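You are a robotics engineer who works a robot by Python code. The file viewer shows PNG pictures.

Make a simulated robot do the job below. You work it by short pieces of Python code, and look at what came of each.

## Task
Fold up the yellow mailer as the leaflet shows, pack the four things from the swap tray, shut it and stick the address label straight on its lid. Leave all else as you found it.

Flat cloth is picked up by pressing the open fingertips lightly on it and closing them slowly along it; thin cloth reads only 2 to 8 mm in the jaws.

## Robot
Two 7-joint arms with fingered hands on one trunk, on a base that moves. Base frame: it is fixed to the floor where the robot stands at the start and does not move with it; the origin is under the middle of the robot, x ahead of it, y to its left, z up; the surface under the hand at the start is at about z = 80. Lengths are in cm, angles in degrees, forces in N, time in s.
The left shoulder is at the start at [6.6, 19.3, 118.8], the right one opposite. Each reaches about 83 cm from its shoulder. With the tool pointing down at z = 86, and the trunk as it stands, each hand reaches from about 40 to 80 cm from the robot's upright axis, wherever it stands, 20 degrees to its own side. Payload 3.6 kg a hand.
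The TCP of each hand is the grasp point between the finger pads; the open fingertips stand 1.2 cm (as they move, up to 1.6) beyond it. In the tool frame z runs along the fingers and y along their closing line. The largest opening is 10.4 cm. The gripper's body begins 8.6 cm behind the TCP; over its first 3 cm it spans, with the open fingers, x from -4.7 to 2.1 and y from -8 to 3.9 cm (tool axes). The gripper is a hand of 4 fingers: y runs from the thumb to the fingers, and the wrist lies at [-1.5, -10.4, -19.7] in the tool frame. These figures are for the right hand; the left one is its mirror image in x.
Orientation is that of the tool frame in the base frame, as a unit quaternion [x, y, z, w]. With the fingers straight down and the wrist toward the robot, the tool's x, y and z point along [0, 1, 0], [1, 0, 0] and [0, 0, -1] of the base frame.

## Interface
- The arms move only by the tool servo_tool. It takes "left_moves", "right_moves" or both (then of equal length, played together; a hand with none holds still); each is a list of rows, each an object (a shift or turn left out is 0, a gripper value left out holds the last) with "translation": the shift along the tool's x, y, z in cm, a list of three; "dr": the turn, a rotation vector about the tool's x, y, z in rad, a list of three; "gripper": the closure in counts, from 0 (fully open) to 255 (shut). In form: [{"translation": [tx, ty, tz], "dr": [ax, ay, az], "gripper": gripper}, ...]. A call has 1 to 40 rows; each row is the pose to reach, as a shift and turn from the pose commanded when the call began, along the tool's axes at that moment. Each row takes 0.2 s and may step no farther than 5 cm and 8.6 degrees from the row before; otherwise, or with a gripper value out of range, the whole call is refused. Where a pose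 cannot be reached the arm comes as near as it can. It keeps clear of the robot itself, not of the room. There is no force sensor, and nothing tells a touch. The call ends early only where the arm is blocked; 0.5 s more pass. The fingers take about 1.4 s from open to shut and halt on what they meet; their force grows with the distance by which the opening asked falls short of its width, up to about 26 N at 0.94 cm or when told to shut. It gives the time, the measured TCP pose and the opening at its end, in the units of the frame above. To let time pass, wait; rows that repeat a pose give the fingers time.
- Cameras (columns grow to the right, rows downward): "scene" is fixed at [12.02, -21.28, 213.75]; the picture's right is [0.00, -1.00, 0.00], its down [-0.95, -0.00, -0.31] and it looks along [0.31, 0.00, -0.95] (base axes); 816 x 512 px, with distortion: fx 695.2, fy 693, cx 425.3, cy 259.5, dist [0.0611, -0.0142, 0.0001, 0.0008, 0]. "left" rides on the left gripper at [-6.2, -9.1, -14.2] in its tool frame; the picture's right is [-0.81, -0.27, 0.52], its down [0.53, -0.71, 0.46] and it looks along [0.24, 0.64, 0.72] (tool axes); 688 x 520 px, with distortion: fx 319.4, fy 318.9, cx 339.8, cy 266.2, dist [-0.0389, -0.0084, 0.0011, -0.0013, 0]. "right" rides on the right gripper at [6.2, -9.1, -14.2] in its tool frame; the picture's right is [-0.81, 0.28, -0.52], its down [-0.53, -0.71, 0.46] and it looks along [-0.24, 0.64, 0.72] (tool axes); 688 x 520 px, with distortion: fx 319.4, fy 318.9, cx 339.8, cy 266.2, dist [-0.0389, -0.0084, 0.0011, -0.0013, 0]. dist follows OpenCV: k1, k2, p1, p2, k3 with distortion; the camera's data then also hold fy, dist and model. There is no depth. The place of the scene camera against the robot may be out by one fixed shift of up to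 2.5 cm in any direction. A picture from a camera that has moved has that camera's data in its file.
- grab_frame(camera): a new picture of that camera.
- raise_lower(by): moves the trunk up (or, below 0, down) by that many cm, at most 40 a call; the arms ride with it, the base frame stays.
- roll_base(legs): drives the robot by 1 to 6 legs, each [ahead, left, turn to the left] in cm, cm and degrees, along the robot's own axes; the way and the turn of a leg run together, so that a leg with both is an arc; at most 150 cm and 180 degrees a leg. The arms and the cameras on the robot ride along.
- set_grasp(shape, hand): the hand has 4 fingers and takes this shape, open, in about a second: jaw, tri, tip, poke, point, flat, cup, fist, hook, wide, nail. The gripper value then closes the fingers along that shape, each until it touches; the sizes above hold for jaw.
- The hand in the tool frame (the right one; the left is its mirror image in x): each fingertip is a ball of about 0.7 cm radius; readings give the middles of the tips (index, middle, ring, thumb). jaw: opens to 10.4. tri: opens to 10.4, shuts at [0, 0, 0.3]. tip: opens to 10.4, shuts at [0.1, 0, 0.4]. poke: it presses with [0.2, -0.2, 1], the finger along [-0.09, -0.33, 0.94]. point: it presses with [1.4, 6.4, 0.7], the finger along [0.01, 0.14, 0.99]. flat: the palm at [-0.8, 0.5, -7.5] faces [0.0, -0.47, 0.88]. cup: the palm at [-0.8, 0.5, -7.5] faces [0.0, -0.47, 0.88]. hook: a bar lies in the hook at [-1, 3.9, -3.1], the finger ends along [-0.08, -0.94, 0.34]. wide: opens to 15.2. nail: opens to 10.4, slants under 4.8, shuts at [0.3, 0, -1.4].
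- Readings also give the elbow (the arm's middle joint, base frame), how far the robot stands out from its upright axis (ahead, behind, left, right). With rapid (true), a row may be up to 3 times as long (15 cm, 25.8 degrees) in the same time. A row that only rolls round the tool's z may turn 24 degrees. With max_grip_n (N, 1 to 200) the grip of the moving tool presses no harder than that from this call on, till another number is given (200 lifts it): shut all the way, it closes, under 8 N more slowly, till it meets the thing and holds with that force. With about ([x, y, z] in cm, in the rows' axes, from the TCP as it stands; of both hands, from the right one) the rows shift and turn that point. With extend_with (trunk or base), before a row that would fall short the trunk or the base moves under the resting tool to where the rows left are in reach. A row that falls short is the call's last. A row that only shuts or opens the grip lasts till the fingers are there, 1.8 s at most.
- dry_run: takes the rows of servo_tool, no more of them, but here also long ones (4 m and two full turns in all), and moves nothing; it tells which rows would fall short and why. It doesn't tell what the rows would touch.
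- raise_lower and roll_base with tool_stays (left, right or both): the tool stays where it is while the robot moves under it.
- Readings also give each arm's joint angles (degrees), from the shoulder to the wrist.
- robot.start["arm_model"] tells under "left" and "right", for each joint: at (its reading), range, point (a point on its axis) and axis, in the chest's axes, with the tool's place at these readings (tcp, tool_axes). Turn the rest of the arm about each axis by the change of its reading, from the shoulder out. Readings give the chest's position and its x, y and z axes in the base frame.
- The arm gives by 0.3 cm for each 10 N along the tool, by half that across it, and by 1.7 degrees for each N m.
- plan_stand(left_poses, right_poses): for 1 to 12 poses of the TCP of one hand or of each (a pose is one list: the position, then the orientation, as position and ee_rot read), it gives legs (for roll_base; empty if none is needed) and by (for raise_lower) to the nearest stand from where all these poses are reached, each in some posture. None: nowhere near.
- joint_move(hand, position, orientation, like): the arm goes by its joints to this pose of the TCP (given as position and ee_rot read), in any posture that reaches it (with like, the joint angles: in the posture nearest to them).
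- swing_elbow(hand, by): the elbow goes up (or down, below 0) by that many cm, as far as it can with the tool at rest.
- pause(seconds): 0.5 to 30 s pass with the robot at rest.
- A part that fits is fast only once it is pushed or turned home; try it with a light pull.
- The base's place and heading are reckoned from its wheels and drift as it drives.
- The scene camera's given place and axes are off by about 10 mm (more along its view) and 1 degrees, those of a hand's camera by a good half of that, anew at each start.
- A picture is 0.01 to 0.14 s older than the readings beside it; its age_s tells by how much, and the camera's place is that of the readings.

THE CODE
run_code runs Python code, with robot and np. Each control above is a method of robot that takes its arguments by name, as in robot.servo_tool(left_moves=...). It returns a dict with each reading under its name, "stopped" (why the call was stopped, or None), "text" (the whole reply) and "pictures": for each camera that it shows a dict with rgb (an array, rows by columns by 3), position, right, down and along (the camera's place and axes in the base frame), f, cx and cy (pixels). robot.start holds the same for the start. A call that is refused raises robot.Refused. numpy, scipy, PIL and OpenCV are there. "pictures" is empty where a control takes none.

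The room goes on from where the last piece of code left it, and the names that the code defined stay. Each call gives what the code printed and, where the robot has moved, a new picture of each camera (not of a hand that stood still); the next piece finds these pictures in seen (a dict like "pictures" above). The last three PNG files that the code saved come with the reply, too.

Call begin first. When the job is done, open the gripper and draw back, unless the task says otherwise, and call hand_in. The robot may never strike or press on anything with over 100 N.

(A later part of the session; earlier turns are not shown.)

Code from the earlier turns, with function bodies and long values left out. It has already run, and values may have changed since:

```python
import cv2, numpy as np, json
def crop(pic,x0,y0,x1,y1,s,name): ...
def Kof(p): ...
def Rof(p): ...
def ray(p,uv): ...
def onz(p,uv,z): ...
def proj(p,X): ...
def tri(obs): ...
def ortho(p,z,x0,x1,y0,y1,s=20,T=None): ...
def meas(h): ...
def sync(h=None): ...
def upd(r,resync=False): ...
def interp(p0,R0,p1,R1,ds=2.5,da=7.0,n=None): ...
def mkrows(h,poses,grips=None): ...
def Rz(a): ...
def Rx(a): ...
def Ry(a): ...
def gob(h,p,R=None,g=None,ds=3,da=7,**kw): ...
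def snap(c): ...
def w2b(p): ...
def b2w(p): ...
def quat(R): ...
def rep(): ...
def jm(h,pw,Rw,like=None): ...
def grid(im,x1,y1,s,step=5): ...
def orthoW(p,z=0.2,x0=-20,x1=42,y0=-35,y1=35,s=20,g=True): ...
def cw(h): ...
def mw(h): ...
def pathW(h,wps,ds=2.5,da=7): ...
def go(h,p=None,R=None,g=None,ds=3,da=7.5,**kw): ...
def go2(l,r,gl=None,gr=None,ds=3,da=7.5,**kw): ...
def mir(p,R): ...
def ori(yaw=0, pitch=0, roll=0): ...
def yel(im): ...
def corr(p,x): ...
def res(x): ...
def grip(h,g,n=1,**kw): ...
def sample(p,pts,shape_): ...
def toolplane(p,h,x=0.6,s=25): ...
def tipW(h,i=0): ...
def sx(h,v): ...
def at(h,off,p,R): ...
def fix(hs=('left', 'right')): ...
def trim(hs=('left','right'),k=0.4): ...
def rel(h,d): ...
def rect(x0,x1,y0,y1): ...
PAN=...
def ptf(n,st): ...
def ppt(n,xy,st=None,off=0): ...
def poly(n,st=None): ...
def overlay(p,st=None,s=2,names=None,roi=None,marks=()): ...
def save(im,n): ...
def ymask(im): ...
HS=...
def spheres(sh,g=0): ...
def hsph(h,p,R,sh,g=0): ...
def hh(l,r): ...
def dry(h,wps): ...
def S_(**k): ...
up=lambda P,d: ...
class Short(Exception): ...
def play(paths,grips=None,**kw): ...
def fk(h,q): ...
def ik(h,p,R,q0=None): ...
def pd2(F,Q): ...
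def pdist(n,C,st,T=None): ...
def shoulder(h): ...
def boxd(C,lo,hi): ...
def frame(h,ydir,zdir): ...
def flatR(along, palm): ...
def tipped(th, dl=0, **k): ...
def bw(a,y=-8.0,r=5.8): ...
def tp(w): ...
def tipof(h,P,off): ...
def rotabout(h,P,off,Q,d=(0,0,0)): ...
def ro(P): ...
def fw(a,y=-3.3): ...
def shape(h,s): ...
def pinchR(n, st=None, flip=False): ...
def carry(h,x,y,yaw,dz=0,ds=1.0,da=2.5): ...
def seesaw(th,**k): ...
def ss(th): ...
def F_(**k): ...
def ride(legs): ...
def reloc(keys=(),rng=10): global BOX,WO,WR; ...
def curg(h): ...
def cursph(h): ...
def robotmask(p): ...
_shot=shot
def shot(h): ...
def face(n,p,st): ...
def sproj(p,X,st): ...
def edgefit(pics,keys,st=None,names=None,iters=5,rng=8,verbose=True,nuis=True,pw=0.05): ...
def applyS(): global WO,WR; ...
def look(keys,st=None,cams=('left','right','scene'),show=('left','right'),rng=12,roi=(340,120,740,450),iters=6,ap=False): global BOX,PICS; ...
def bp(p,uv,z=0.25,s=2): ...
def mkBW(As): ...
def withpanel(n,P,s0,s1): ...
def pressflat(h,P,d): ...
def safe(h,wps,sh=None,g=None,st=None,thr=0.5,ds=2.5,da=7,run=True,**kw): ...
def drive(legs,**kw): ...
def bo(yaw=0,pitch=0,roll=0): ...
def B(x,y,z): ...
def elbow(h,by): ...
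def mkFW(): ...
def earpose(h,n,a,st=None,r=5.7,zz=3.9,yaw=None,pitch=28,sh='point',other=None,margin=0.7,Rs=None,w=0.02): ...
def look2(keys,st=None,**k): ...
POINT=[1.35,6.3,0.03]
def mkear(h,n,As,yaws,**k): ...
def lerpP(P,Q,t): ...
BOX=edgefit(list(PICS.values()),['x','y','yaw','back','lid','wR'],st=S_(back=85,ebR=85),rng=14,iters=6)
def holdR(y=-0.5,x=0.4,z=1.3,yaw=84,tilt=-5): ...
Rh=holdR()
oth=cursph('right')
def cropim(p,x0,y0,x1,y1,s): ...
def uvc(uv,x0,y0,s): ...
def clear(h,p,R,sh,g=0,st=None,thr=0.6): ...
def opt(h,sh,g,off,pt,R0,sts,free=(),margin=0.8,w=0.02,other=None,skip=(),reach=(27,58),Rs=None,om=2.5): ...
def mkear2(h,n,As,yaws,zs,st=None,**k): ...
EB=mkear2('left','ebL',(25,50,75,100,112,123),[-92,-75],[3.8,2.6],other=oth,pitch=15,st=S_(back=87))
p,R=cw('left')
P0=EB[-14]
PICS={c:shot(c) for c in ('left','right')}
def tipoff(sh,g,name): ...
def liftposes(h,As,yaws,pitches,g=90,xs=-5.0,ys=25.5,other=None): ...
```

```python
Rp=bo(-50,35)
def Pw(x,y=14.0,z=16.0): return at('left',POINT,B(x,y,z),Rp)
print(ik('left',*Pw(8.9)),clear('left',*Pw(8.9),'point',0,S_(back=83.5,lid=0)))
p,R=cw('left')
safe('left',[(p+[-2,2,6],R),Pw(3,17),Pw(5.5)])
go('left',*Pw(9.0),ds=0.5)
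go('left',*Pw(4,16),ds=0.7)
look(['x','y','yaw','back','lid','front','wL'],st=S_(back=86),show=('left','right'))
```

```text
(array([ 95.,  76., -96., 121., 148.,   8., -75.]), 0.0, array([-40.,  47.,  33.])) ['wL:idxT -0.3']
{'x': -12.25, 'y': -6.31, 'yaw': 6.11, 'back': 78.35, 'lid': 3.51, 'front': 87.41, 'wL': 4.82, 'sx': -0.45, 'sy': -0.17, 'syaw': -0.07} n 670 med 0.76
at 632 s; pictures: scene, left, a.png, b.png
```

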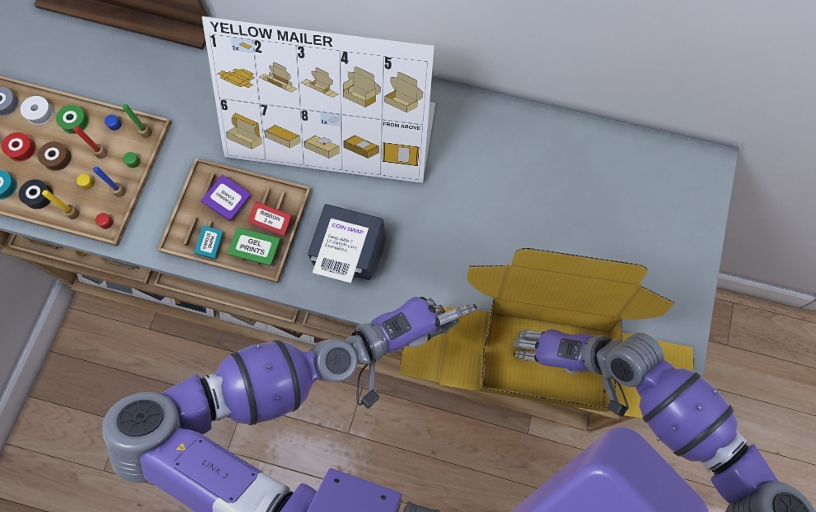

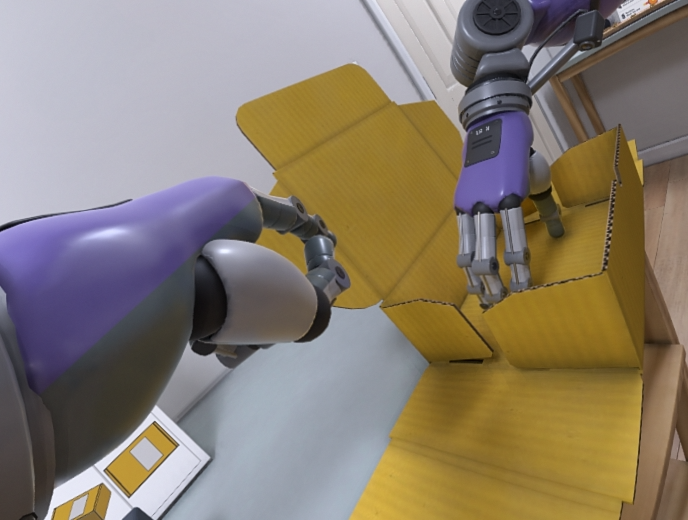

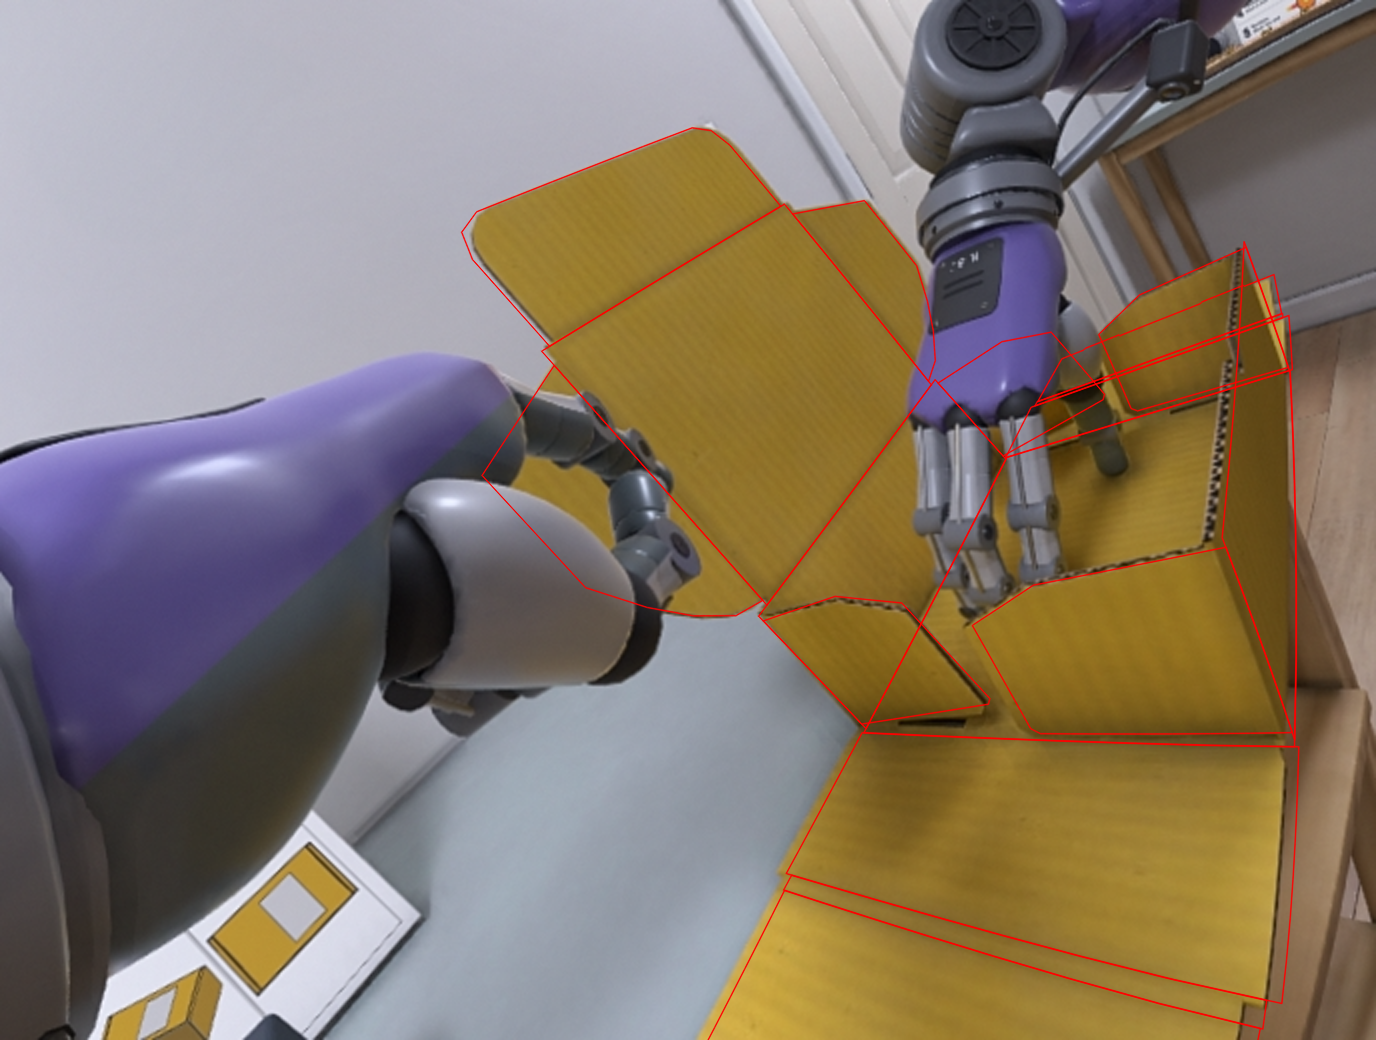

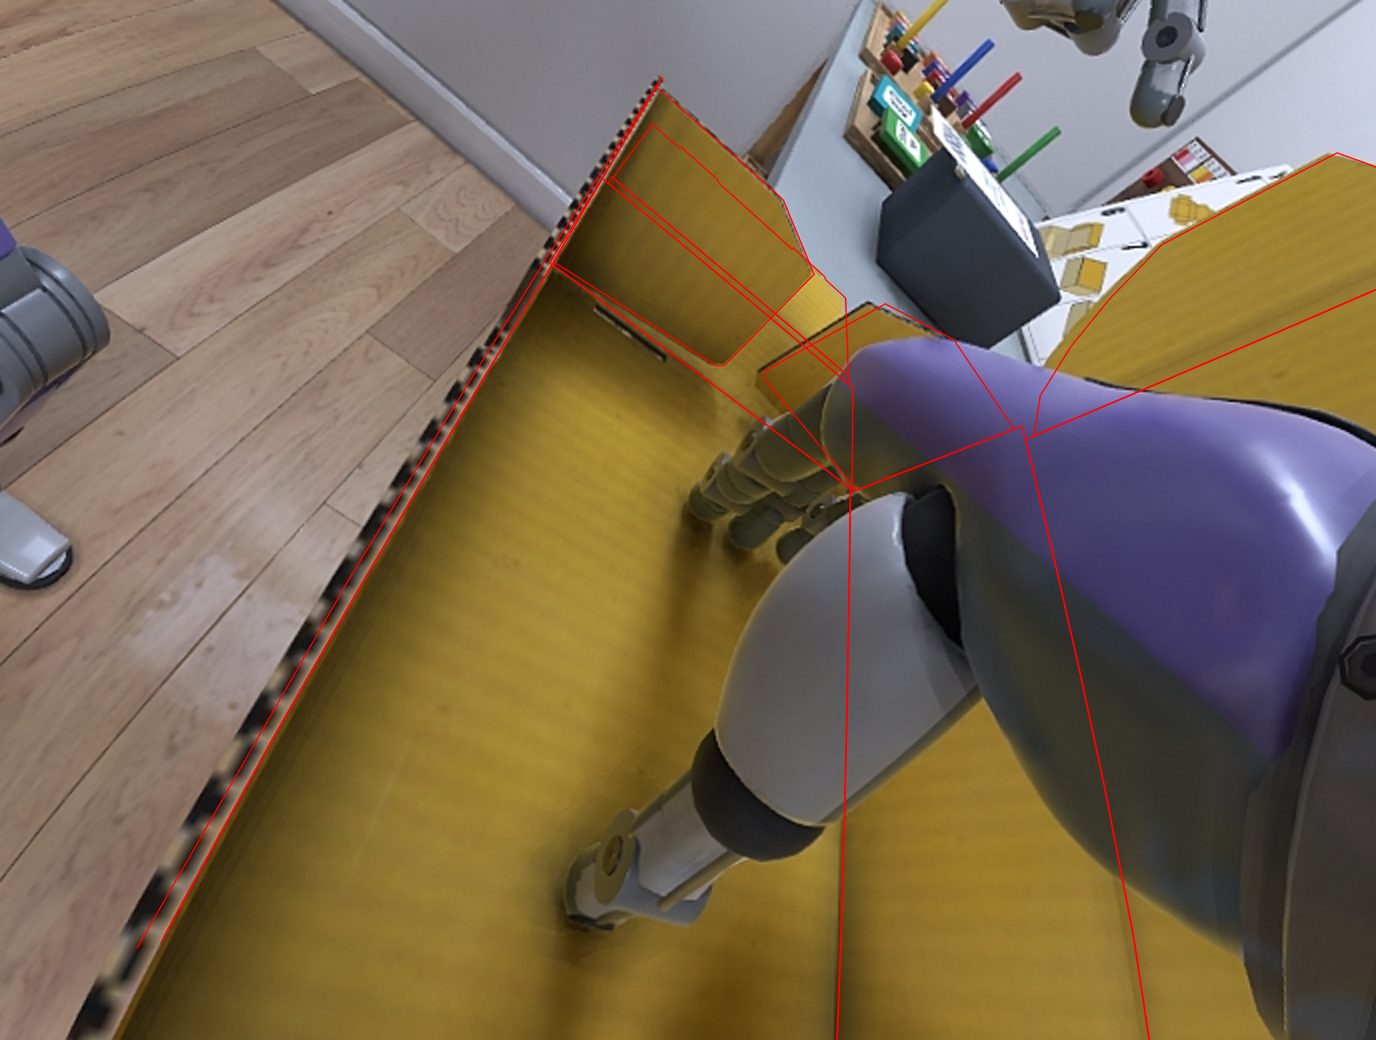

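```python
BOX.update(back=79.5,lid=2,wL=3)
def wingback(h,tot,y=13.2,zz=24.5,extra=0,yaw=105):
    S=h[0].upper();sy=1 if S=='L' else -1
    s=S_(back=tot-BOX['lid']);pt=ppt('w'+S,(zz,sy*y),s,off=-0.85-extra)
    return opt(h,'point',0,POINT,pt,bo(-sy*yaw,25),[s,BOX] if False else [s],free=('idxT',),other=cursph('right' if S=='L' else 'left')),s
for tot,ex in ((81.5,1.5),(81.5,0),(87,0)):
    P,s=wingback('left',tot,extra=ex);print(P[0],np.round(P[1][:,2],2),ik('left',*P),clear('left',*P,'point',0,s))
```

```text
[ 1.04 13.75 13.84] [-0.06 -0.42 -0.91] (array([103.,  36., -78.,  43., 142., -86., -96.]), 0.01, array([-24.,  33.,  31.])) []
[-0.47 13.42 13.82] [-0.13 -0.43 -0.89] (array([102.,  36., -79.,  43., 143., -89., -94.]), 0.01, array([-24.,  33.,  31.])) ['wL:idxT 0.0']
[-1.97 13.3  14.25] [-0.08 -0.42 -0.9 ] (array([101.,  43., -78.,  57., 142., -81., -91.]), 0.0, array([-26.,  36.,  31.])) ['wL:idxT 0.0']
at 632 s; pictures: none, as the robot has not moved
```

```python
Pa,_=wingback('left',81.5,extra=1.5);Pb,_=wingback('left',87.5)
p,R=cw('left')
safe('left',[(p+[0,6,0],R),up(Pa,[-5,7,0]),up(Pa,[0,6.5,0]),Pa])
go('left',*Pb,ds=0.4)
go('left',*up(Pa,[-0.5,0,0]),ds=0.8)
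safe('left',[up(Pa,[-0.5,7,0]),up(Pa,[-12,9,0])],st=S_(back=83))
look(['x','y','yaw','back','lid','front','wL'],st=S_(back=85),show=('left','right'))
```

```text
{'x': -12.22, 'y': -6.51, 'yaw': 6.24, 'back': 83.35, 'lid': 2.9, 'front': 87.8, 'wL': 3.75, 'sx': -0.41, 'sy': -0.0, 'syaw': -0.13} n 622 med 0.66
at 646 s; pictures: scene, left, a.png, b.png
```

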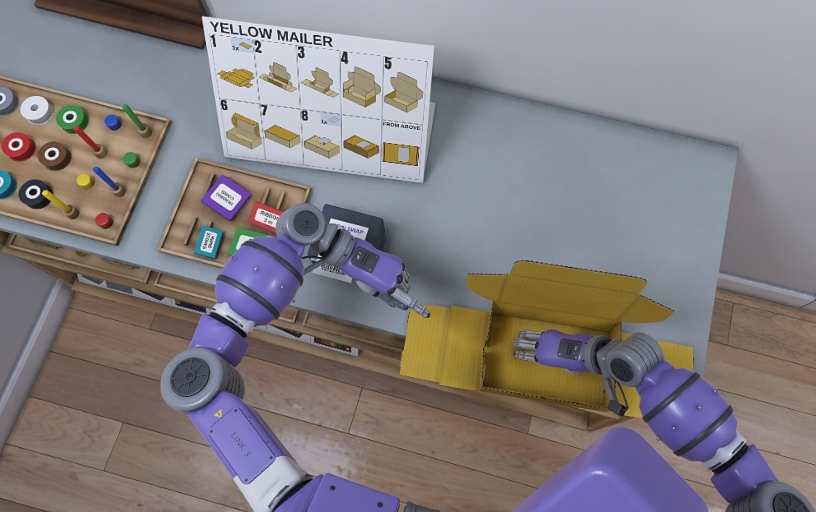

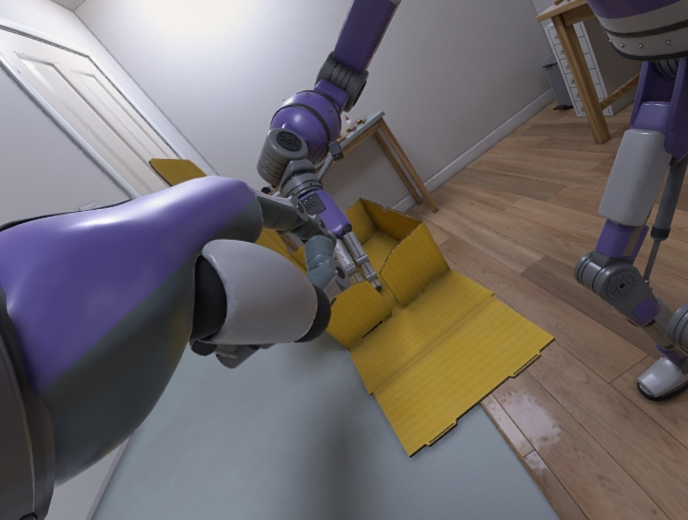

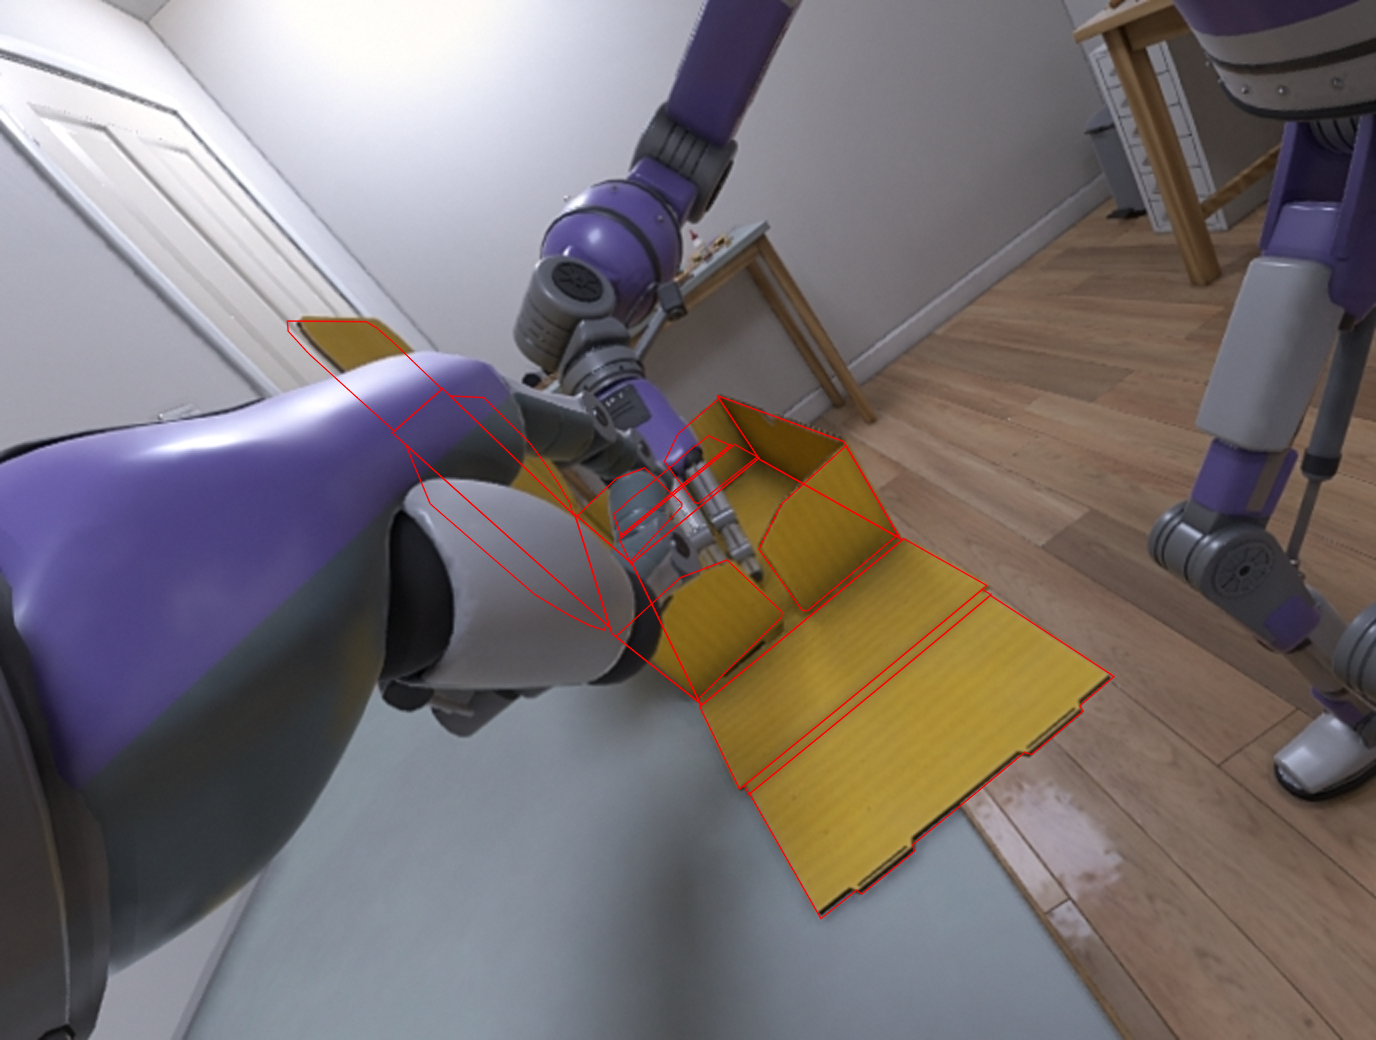

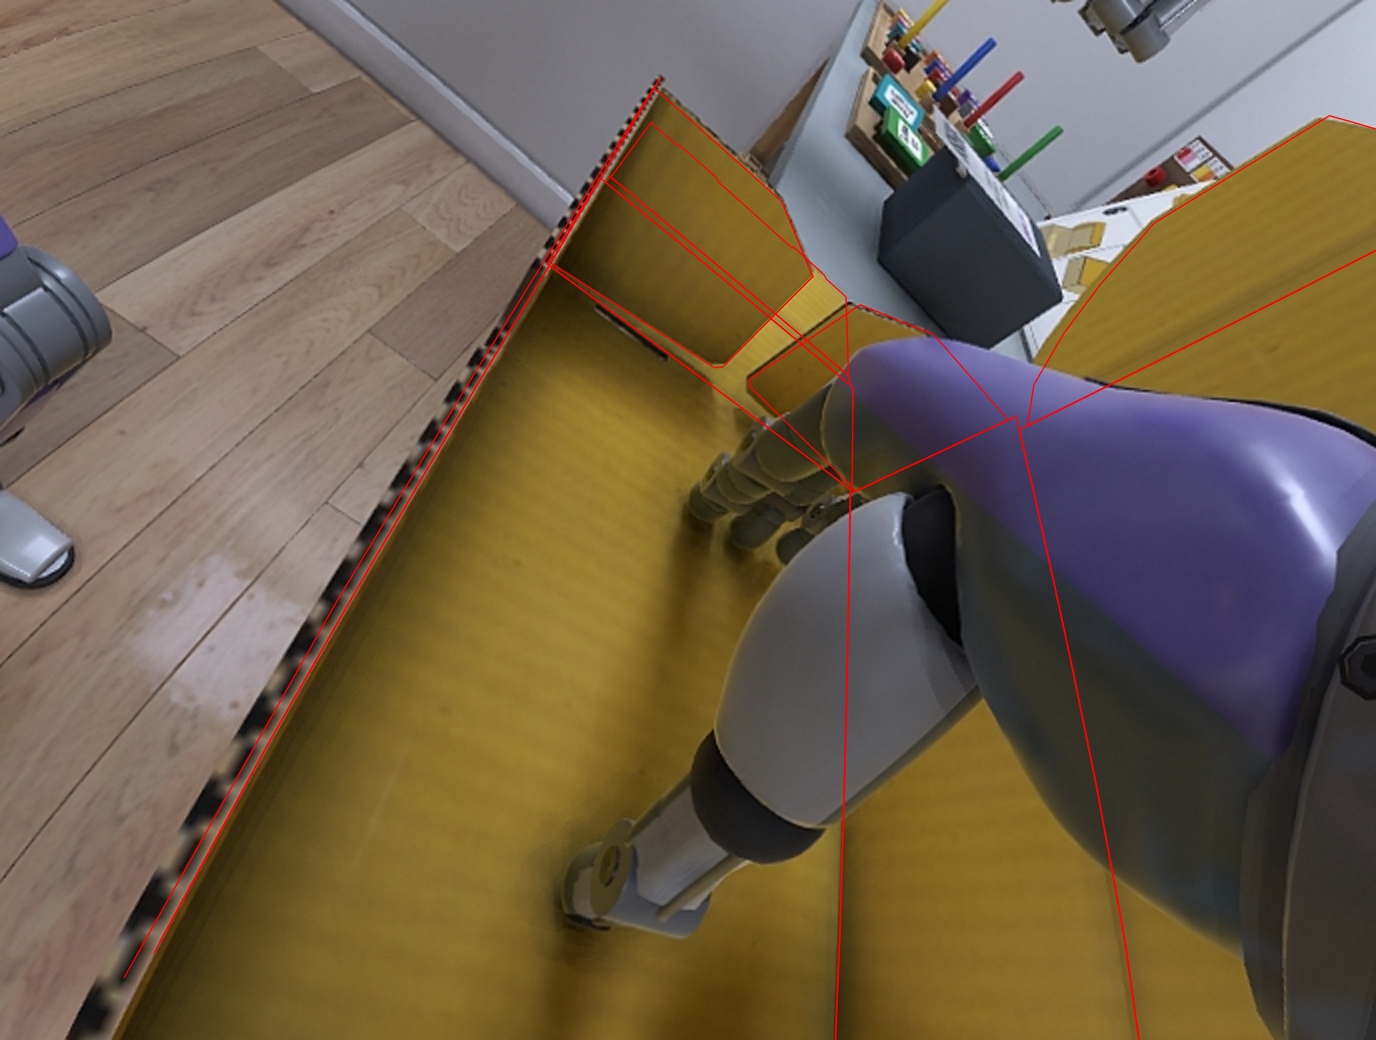

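```python
BOX.update(back=84.3,lid=2)
Rh2=holdR(y=-4.2,x=0.6,z=1.35)
print(clear('right',*Rh2,'jaw',40,thr=1.5))
go('right',*up(Rh,[0,0,1.0]),ds=0.6);trim('right')
safe('right',[up(Rh2,[0,0,1.0])],g=40,thr=0.3)
go('right',*up(Rh2,[0,0,-0.6]),ds=0.4)
oth=cursph('right')
LP=liftposes('left',(-1,0,10,20,30,45,60,75,88),[62,80],[58,35],other=oth)
p,R=cw('left')
safe('left',[(np.array([-20,24,12.]),bo(-75,30))])
shape('left','jaw');grip('left',90)
rep()
safe('left',[up(LP[-1],[-3,5,3]),up(LP[-1],[-1.5,3.5,-0.3]),LP[-1]],thr=0,run=False)
```

```text
['base:idxT 0.0', 'table:idxT 0.3']
-1 [-18.9   16.74   1.53] [ 0.48 -0.7  -0.53] (array([ 10.,  58., -24.,  98.,   4.,  47.,  35.]), 0.01, array([-52.,  44.,  20.])) ['inL:thb -0.1']
0 [-18.9   16.74   2.88] [ 0.48 -0.7  -0.53] (array([ 15.,  66., -34., 101.,  17.,  47.,  26.]), 0.0, array([-50.,  46.,  23.])) ['inL:thb -0.9']
10 [-18.86  16.43   5.97] [ 0.44 -0.7  -0.57] (array([ 36.,  78., -60., 108.,  33.,  46.,  16.]), 0.0, array([-46.,  48.,  29.])) ['inL:thb -0.5']
20 [-18.74  15.34   8.91] [ 0.4  -0.69 -0.6 ] (array([  0.,  55.,  -0., 114., -26.,  38.,  70.]), 0.0, array([-55.,  44.,  20.])) ['inL:thb -0.0']
30 [-18.56  13.51  11.5 ] [ 0.36 -0.68 -0.64] (array([ 51.,  84., -66., 120.,  31.,  33.,  24.]), 0.0, array([-46.,  49.,  33.])) ['inL:thbT 0.0']
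45 [-18.31  10.83  13.83] [ 0.31 -0.66 -0.69] (array([ 45.,  82., -52., 125.,  15.,  23.,  43.]), 0.0, array([-45.,  49.,  32.])) ['inL:thbT 0.0']
60 [-18.03   7.59  15.43] [ 0.26 -0.63 -0.74] (array([ 52.,  78., -51., 128., -19.,  16.,  80.]), 0.0, array([-44.,  48.,  30.])) ['inL:thbT 0.0']
75 [-17.73   4.01  16.18] [ 0.21 -0.59 -0.78] (array([ 79.,  73., -75., 130., -45.,  12., 110.]), 0.0, array([-40.,  47.,  31.])) ['inL:thbT 0.0']
88 [-17.49   0.81  16.09] [ 0.17 -0.56 -0.81] (array([ 76.,  66., -68., 129., -81.,  18., 147.]), 0.01, array([-37.,  45.,  28.])) ['inL:thbT 0.0']
left pW [-19.85  24.18  12.06] err [0.11 0.12 0.05] ang 0.2 w 6.91 q [ 61.  97. -66. 114.  -8.  41.  68.] elbW [-49.  49.  39.]
right pW [-11.24 -10.56   1.47] err [-0.07  0.06  0.72] ang 0.3 w 9.07 q [ 85.  43. -75.  96.  92. -55. -54.] elbW [-33. -41.  25.]
UNSAFE left [(16, ['inL:thb -0.1'])] ... (16, ['inL:thb -0.1'])
Traceback (most recent call last):
  File "code101", line 13, in <module>
    safe('left',[up(LP[-1],[-3,5,3]),up(LP[-1],[-1.5,3.5,-0.3]),LP[-1]],thr=0,run=False)
    ~~~~^^^^^^^^^^^^^^^^^^^^^^^^^^^^^^^^^^^^^^^^^^^^^^^^^^^^^^^^^^^^^^^^^^^^^^^^^^^^^^^^
  File "code57", line 11, in safe
    if bad: print('UNSAFE',h,bad[:3],'...',bad[-1]);raise Short()
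                                                    ^^^^^^^^^^^^^
Short
at 657 s; pictures: scene, right, left
```

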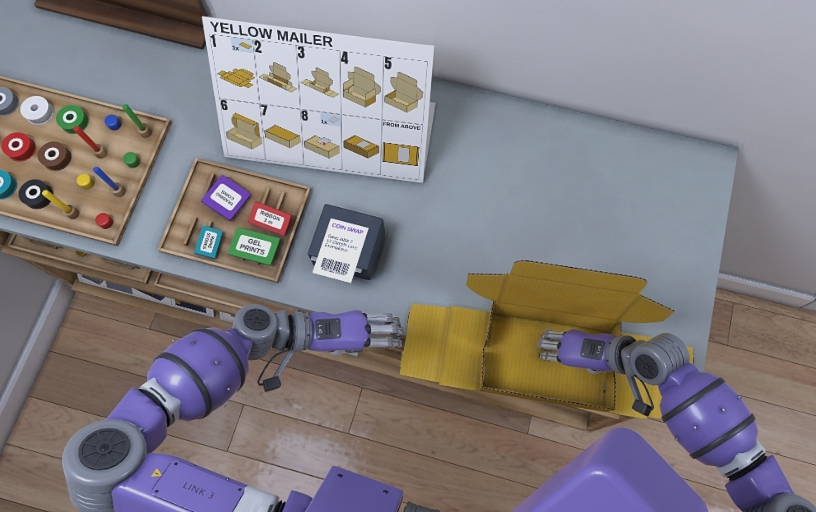

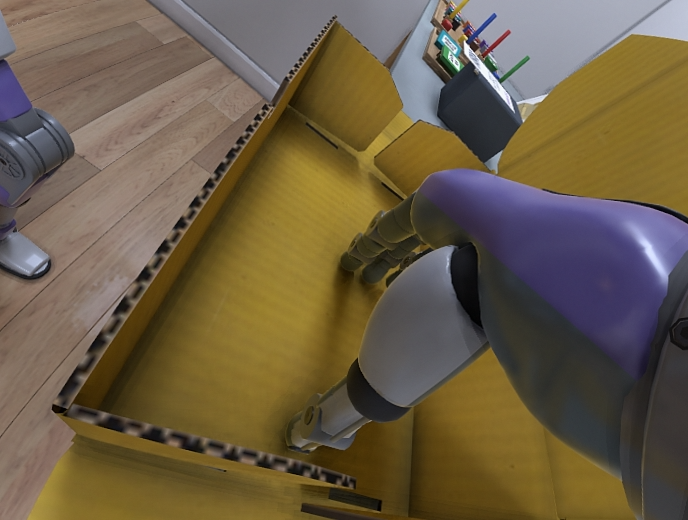

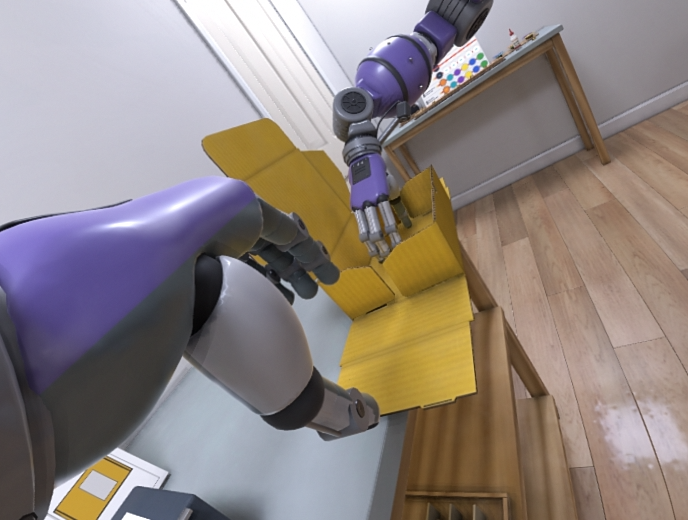

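```python
safe('left',[up(LP[-1],[-3,5,3]),up(LP[-1],[-1.5,3.5,-0.5]),up(LP[-1],[0,0,-0.4])],thr=-0.05)
rep()
print(dry('left',[LP[a] for a in (0,10,20,30,45,60,75,88)]))
PICS={c:shot(c) for c in ('left','right')}
save(overlay(PICS['left']),'a')
```

```text
left pW [-18.85  16.64   1.36] err [ 0.03 -0.06  0.14] ang 0.1 w 6.91 q [ 55.  71. -88.  97.  42.  57.   6.] elbW [-43.  47.  27.]
right pW [-11.19 -10.49   1.46] err [-0.03  0.13  0.71] ang 0.4 w 8.43 q [ 85.  43. -75.  96.  92. -55. -53.] elbW [-32. -41.  25.]
['every row is in reach']
at 660 s; pictures: scene, right, left, a.png
```

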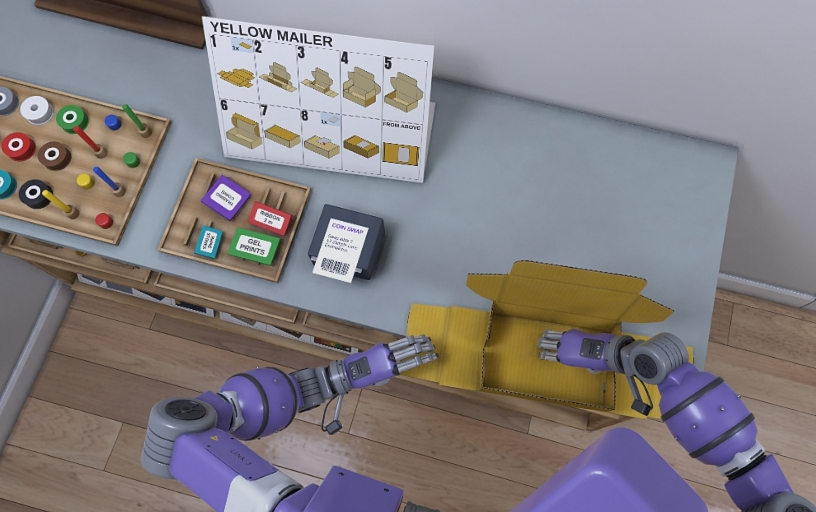

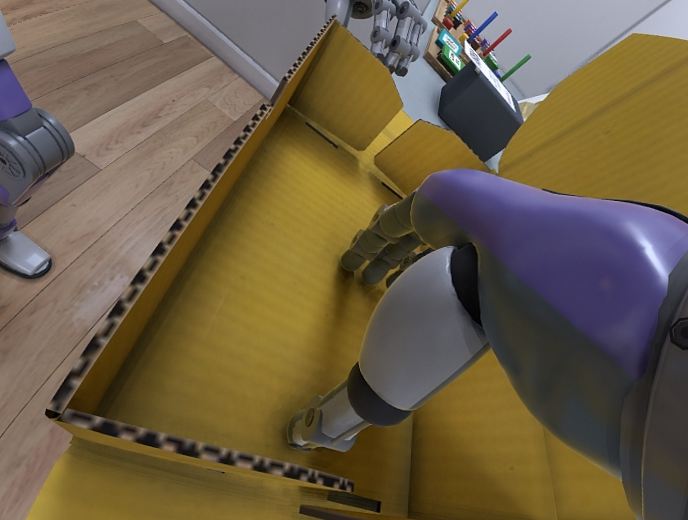

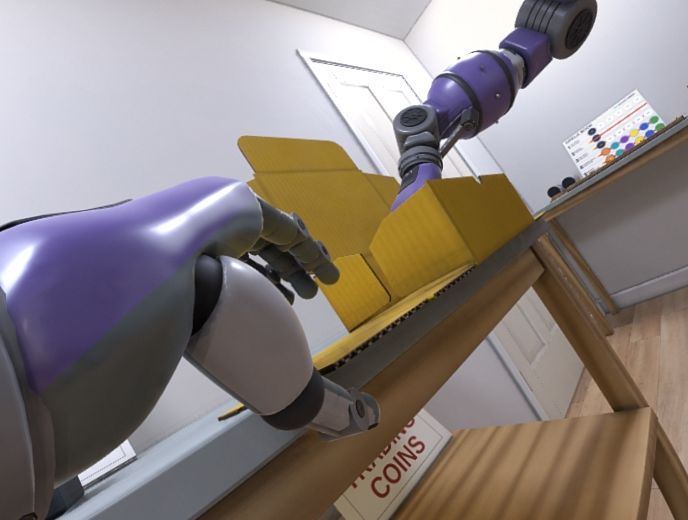

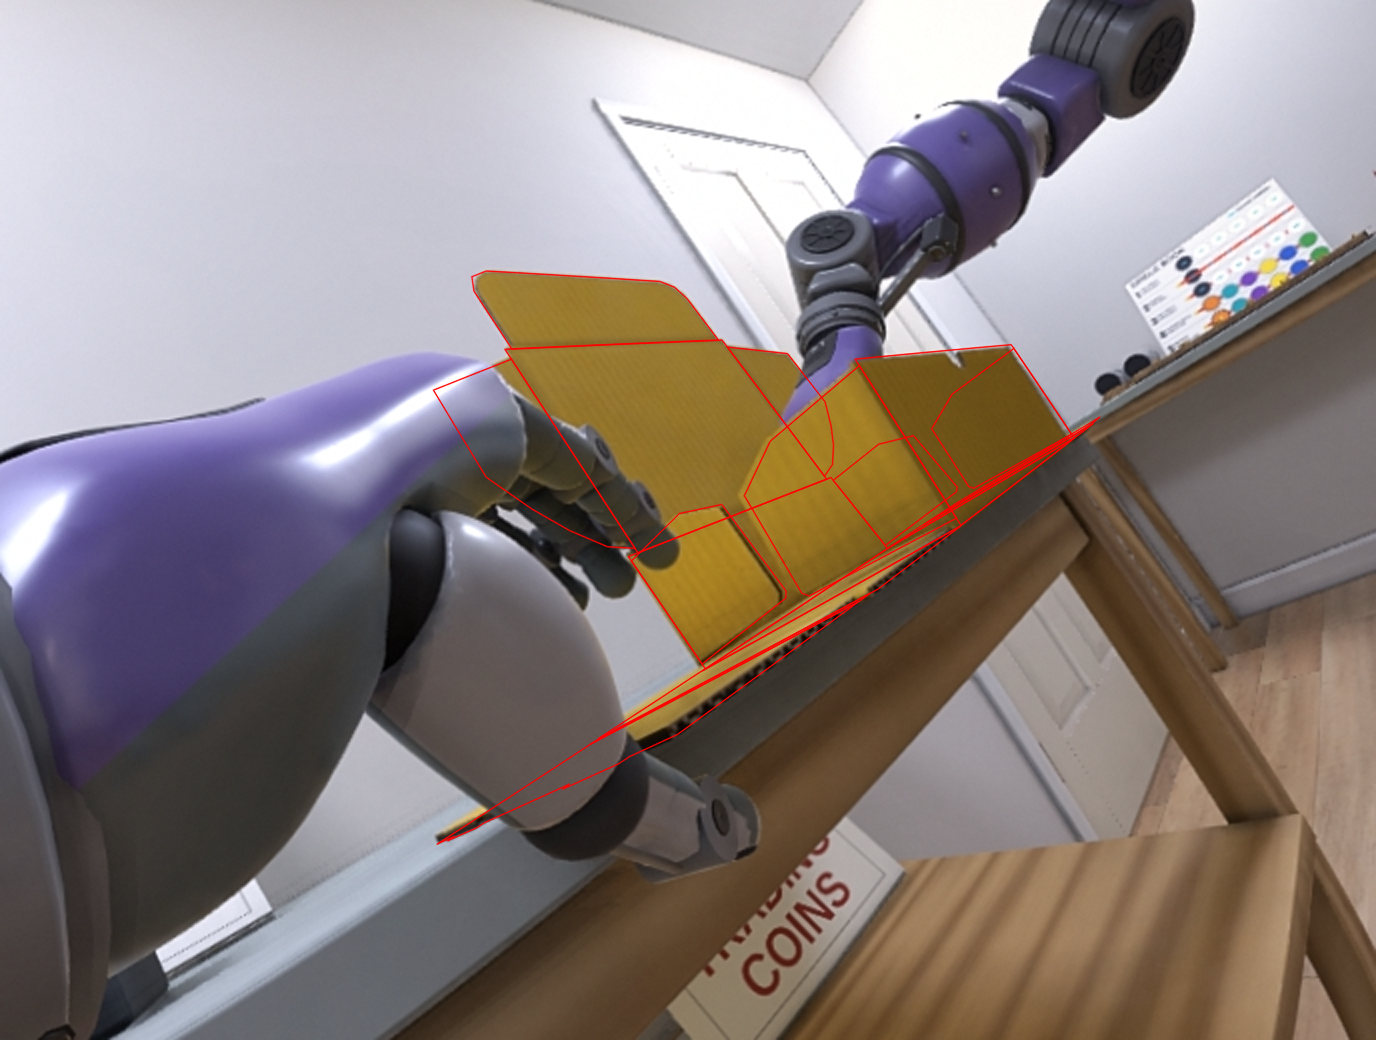

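```python
play({'left':pathW('left',[LP[a] for a in (0,10,20,30,45)],0.9,4)})
rep()
look(['x','y','yaw','sideL','spL','inL'],st=S_(sideL=45,spL=12,inL=12),show=('left','right'))
```

```text
left pW [-18.15  10.88  13.92] err [0.16 0.05 0.09] ang 0.4 w 6.98 q [ 71.  84. -80. 125.  26.  24.  33.] elbW [-44.  49.  33.]
right pW [-11.2  -10.5    1.46] err [-0.04  0.12  0.71] ang 0.4 w 8.45 q [ 85.  43. -75.  96.  92. -55. -53.] elbW [-32. -41.  25.]
{'x': -12.25, 'y': -6.55, 'yaw': 6.13, 'sideL': 50.17, 'spL': -2.31, 'inL': 17.18, 'sx': -0.35, 'sy': 0.04, 'syaw': 0.12} n 617 med 0.68
at 664 s; pictures: scene, left, a.png, b.png
```

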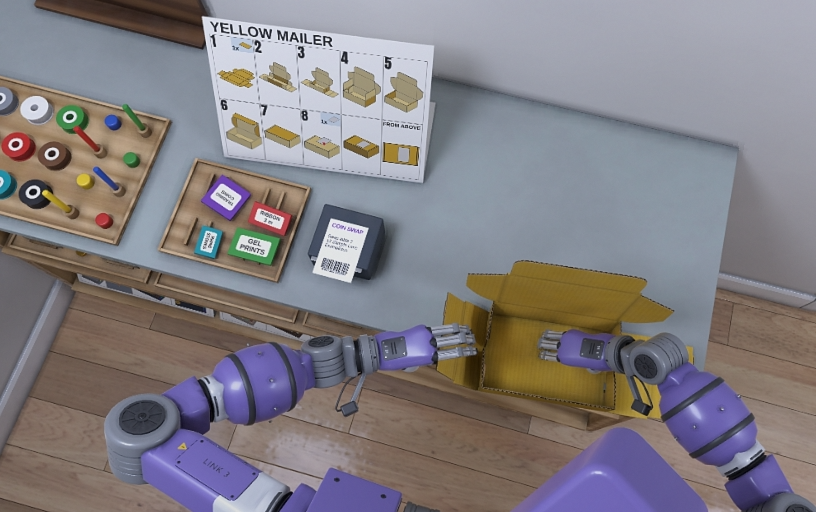

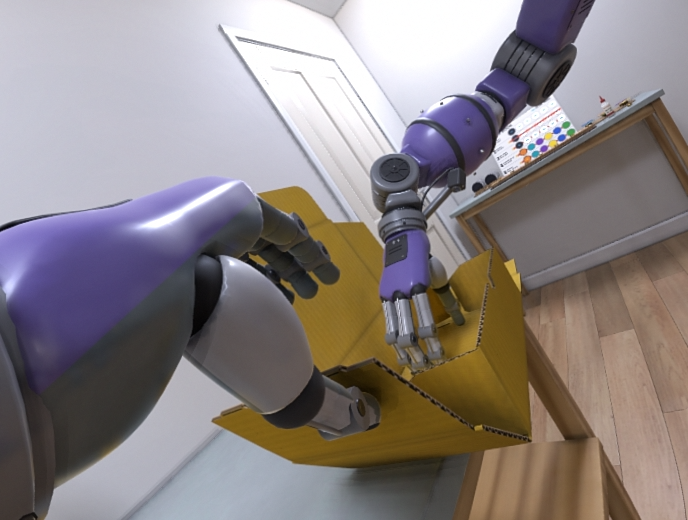

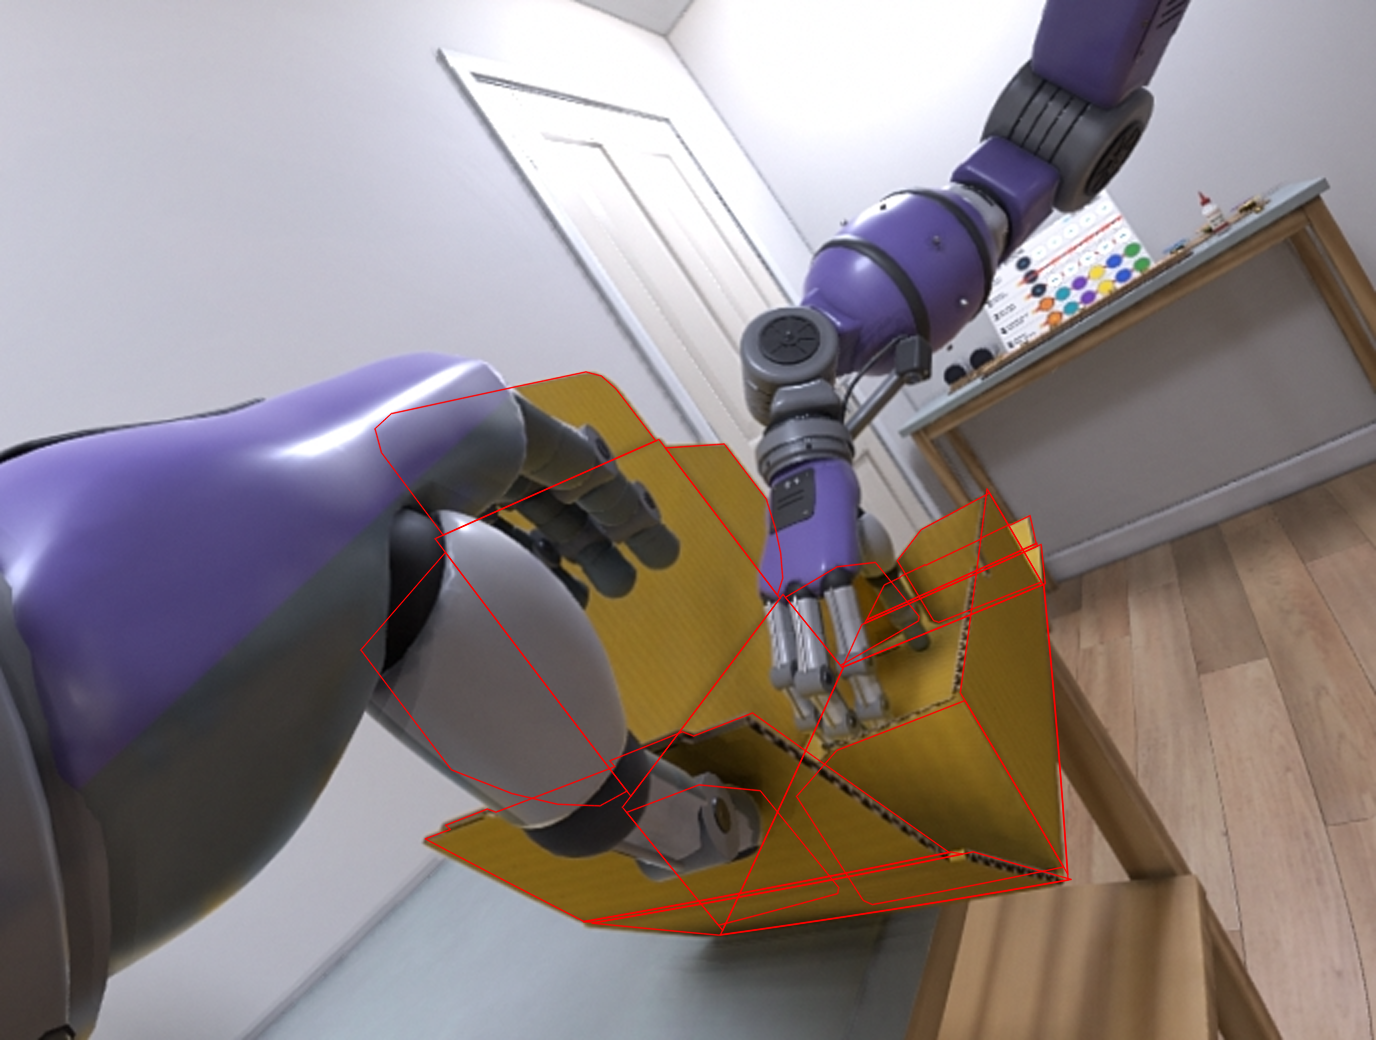

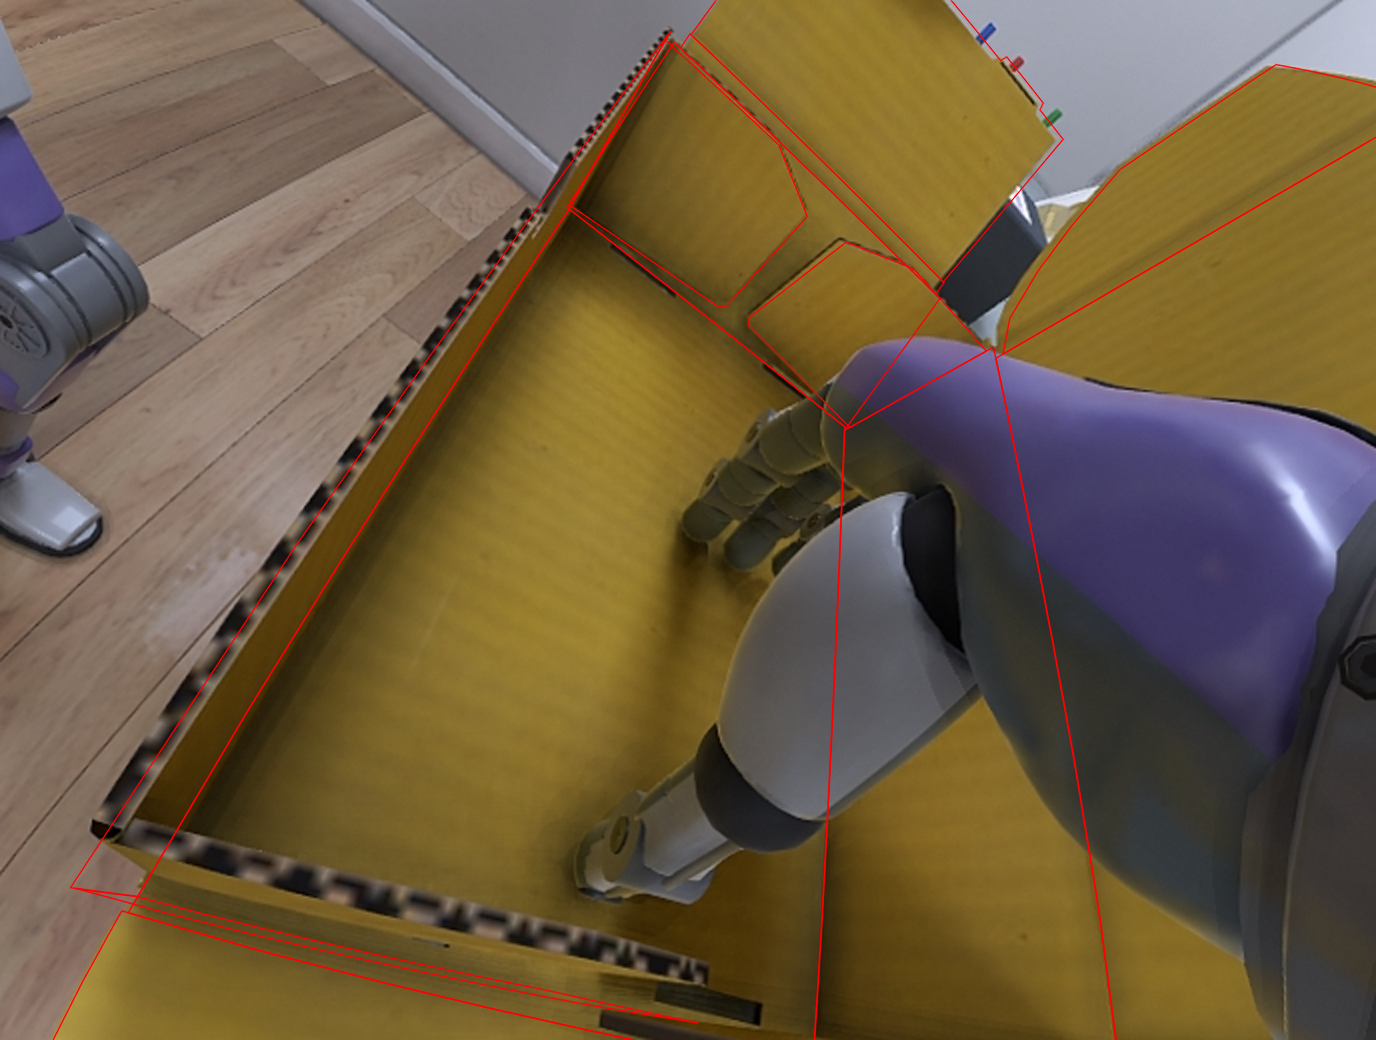

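```python
play({'left':pathW('left',[LP[a] for a in (60,75,88)],0.8,4)})
rep()
look(['x','y','yaw','sideL','inL','back'],st=S_(sideL=89,spL=10,inL=12),show=('left','right'))
```

```text
left pW [-17.57   0.79  16.12] err [-0.09 -0.02  0.03] ang 0.4 w 6.85 q [ 115.   66. -113.  129.   -6.    3.   78.] elbW [-34.  45.  36.]
right pW [-11.2  -10.51   1.46] err [-0.03  0.11  0.71] ang 0.4 w 8.45 q [ 85.  43. -75.  96.  92. -55. -53.] elbW [-32. -41.  25.]
{'x': -12.35, 'y': -6.23, 'yaw': 6.11, 'sideL': 88.02, 'inL': 14.2, 'back': 83.71, 'sx': -0.35, 'sy': -0.12, 'syaw': -0.26} n 509 med 0.6
at 667 s; pictures: scene, left, a.png, b.png
```

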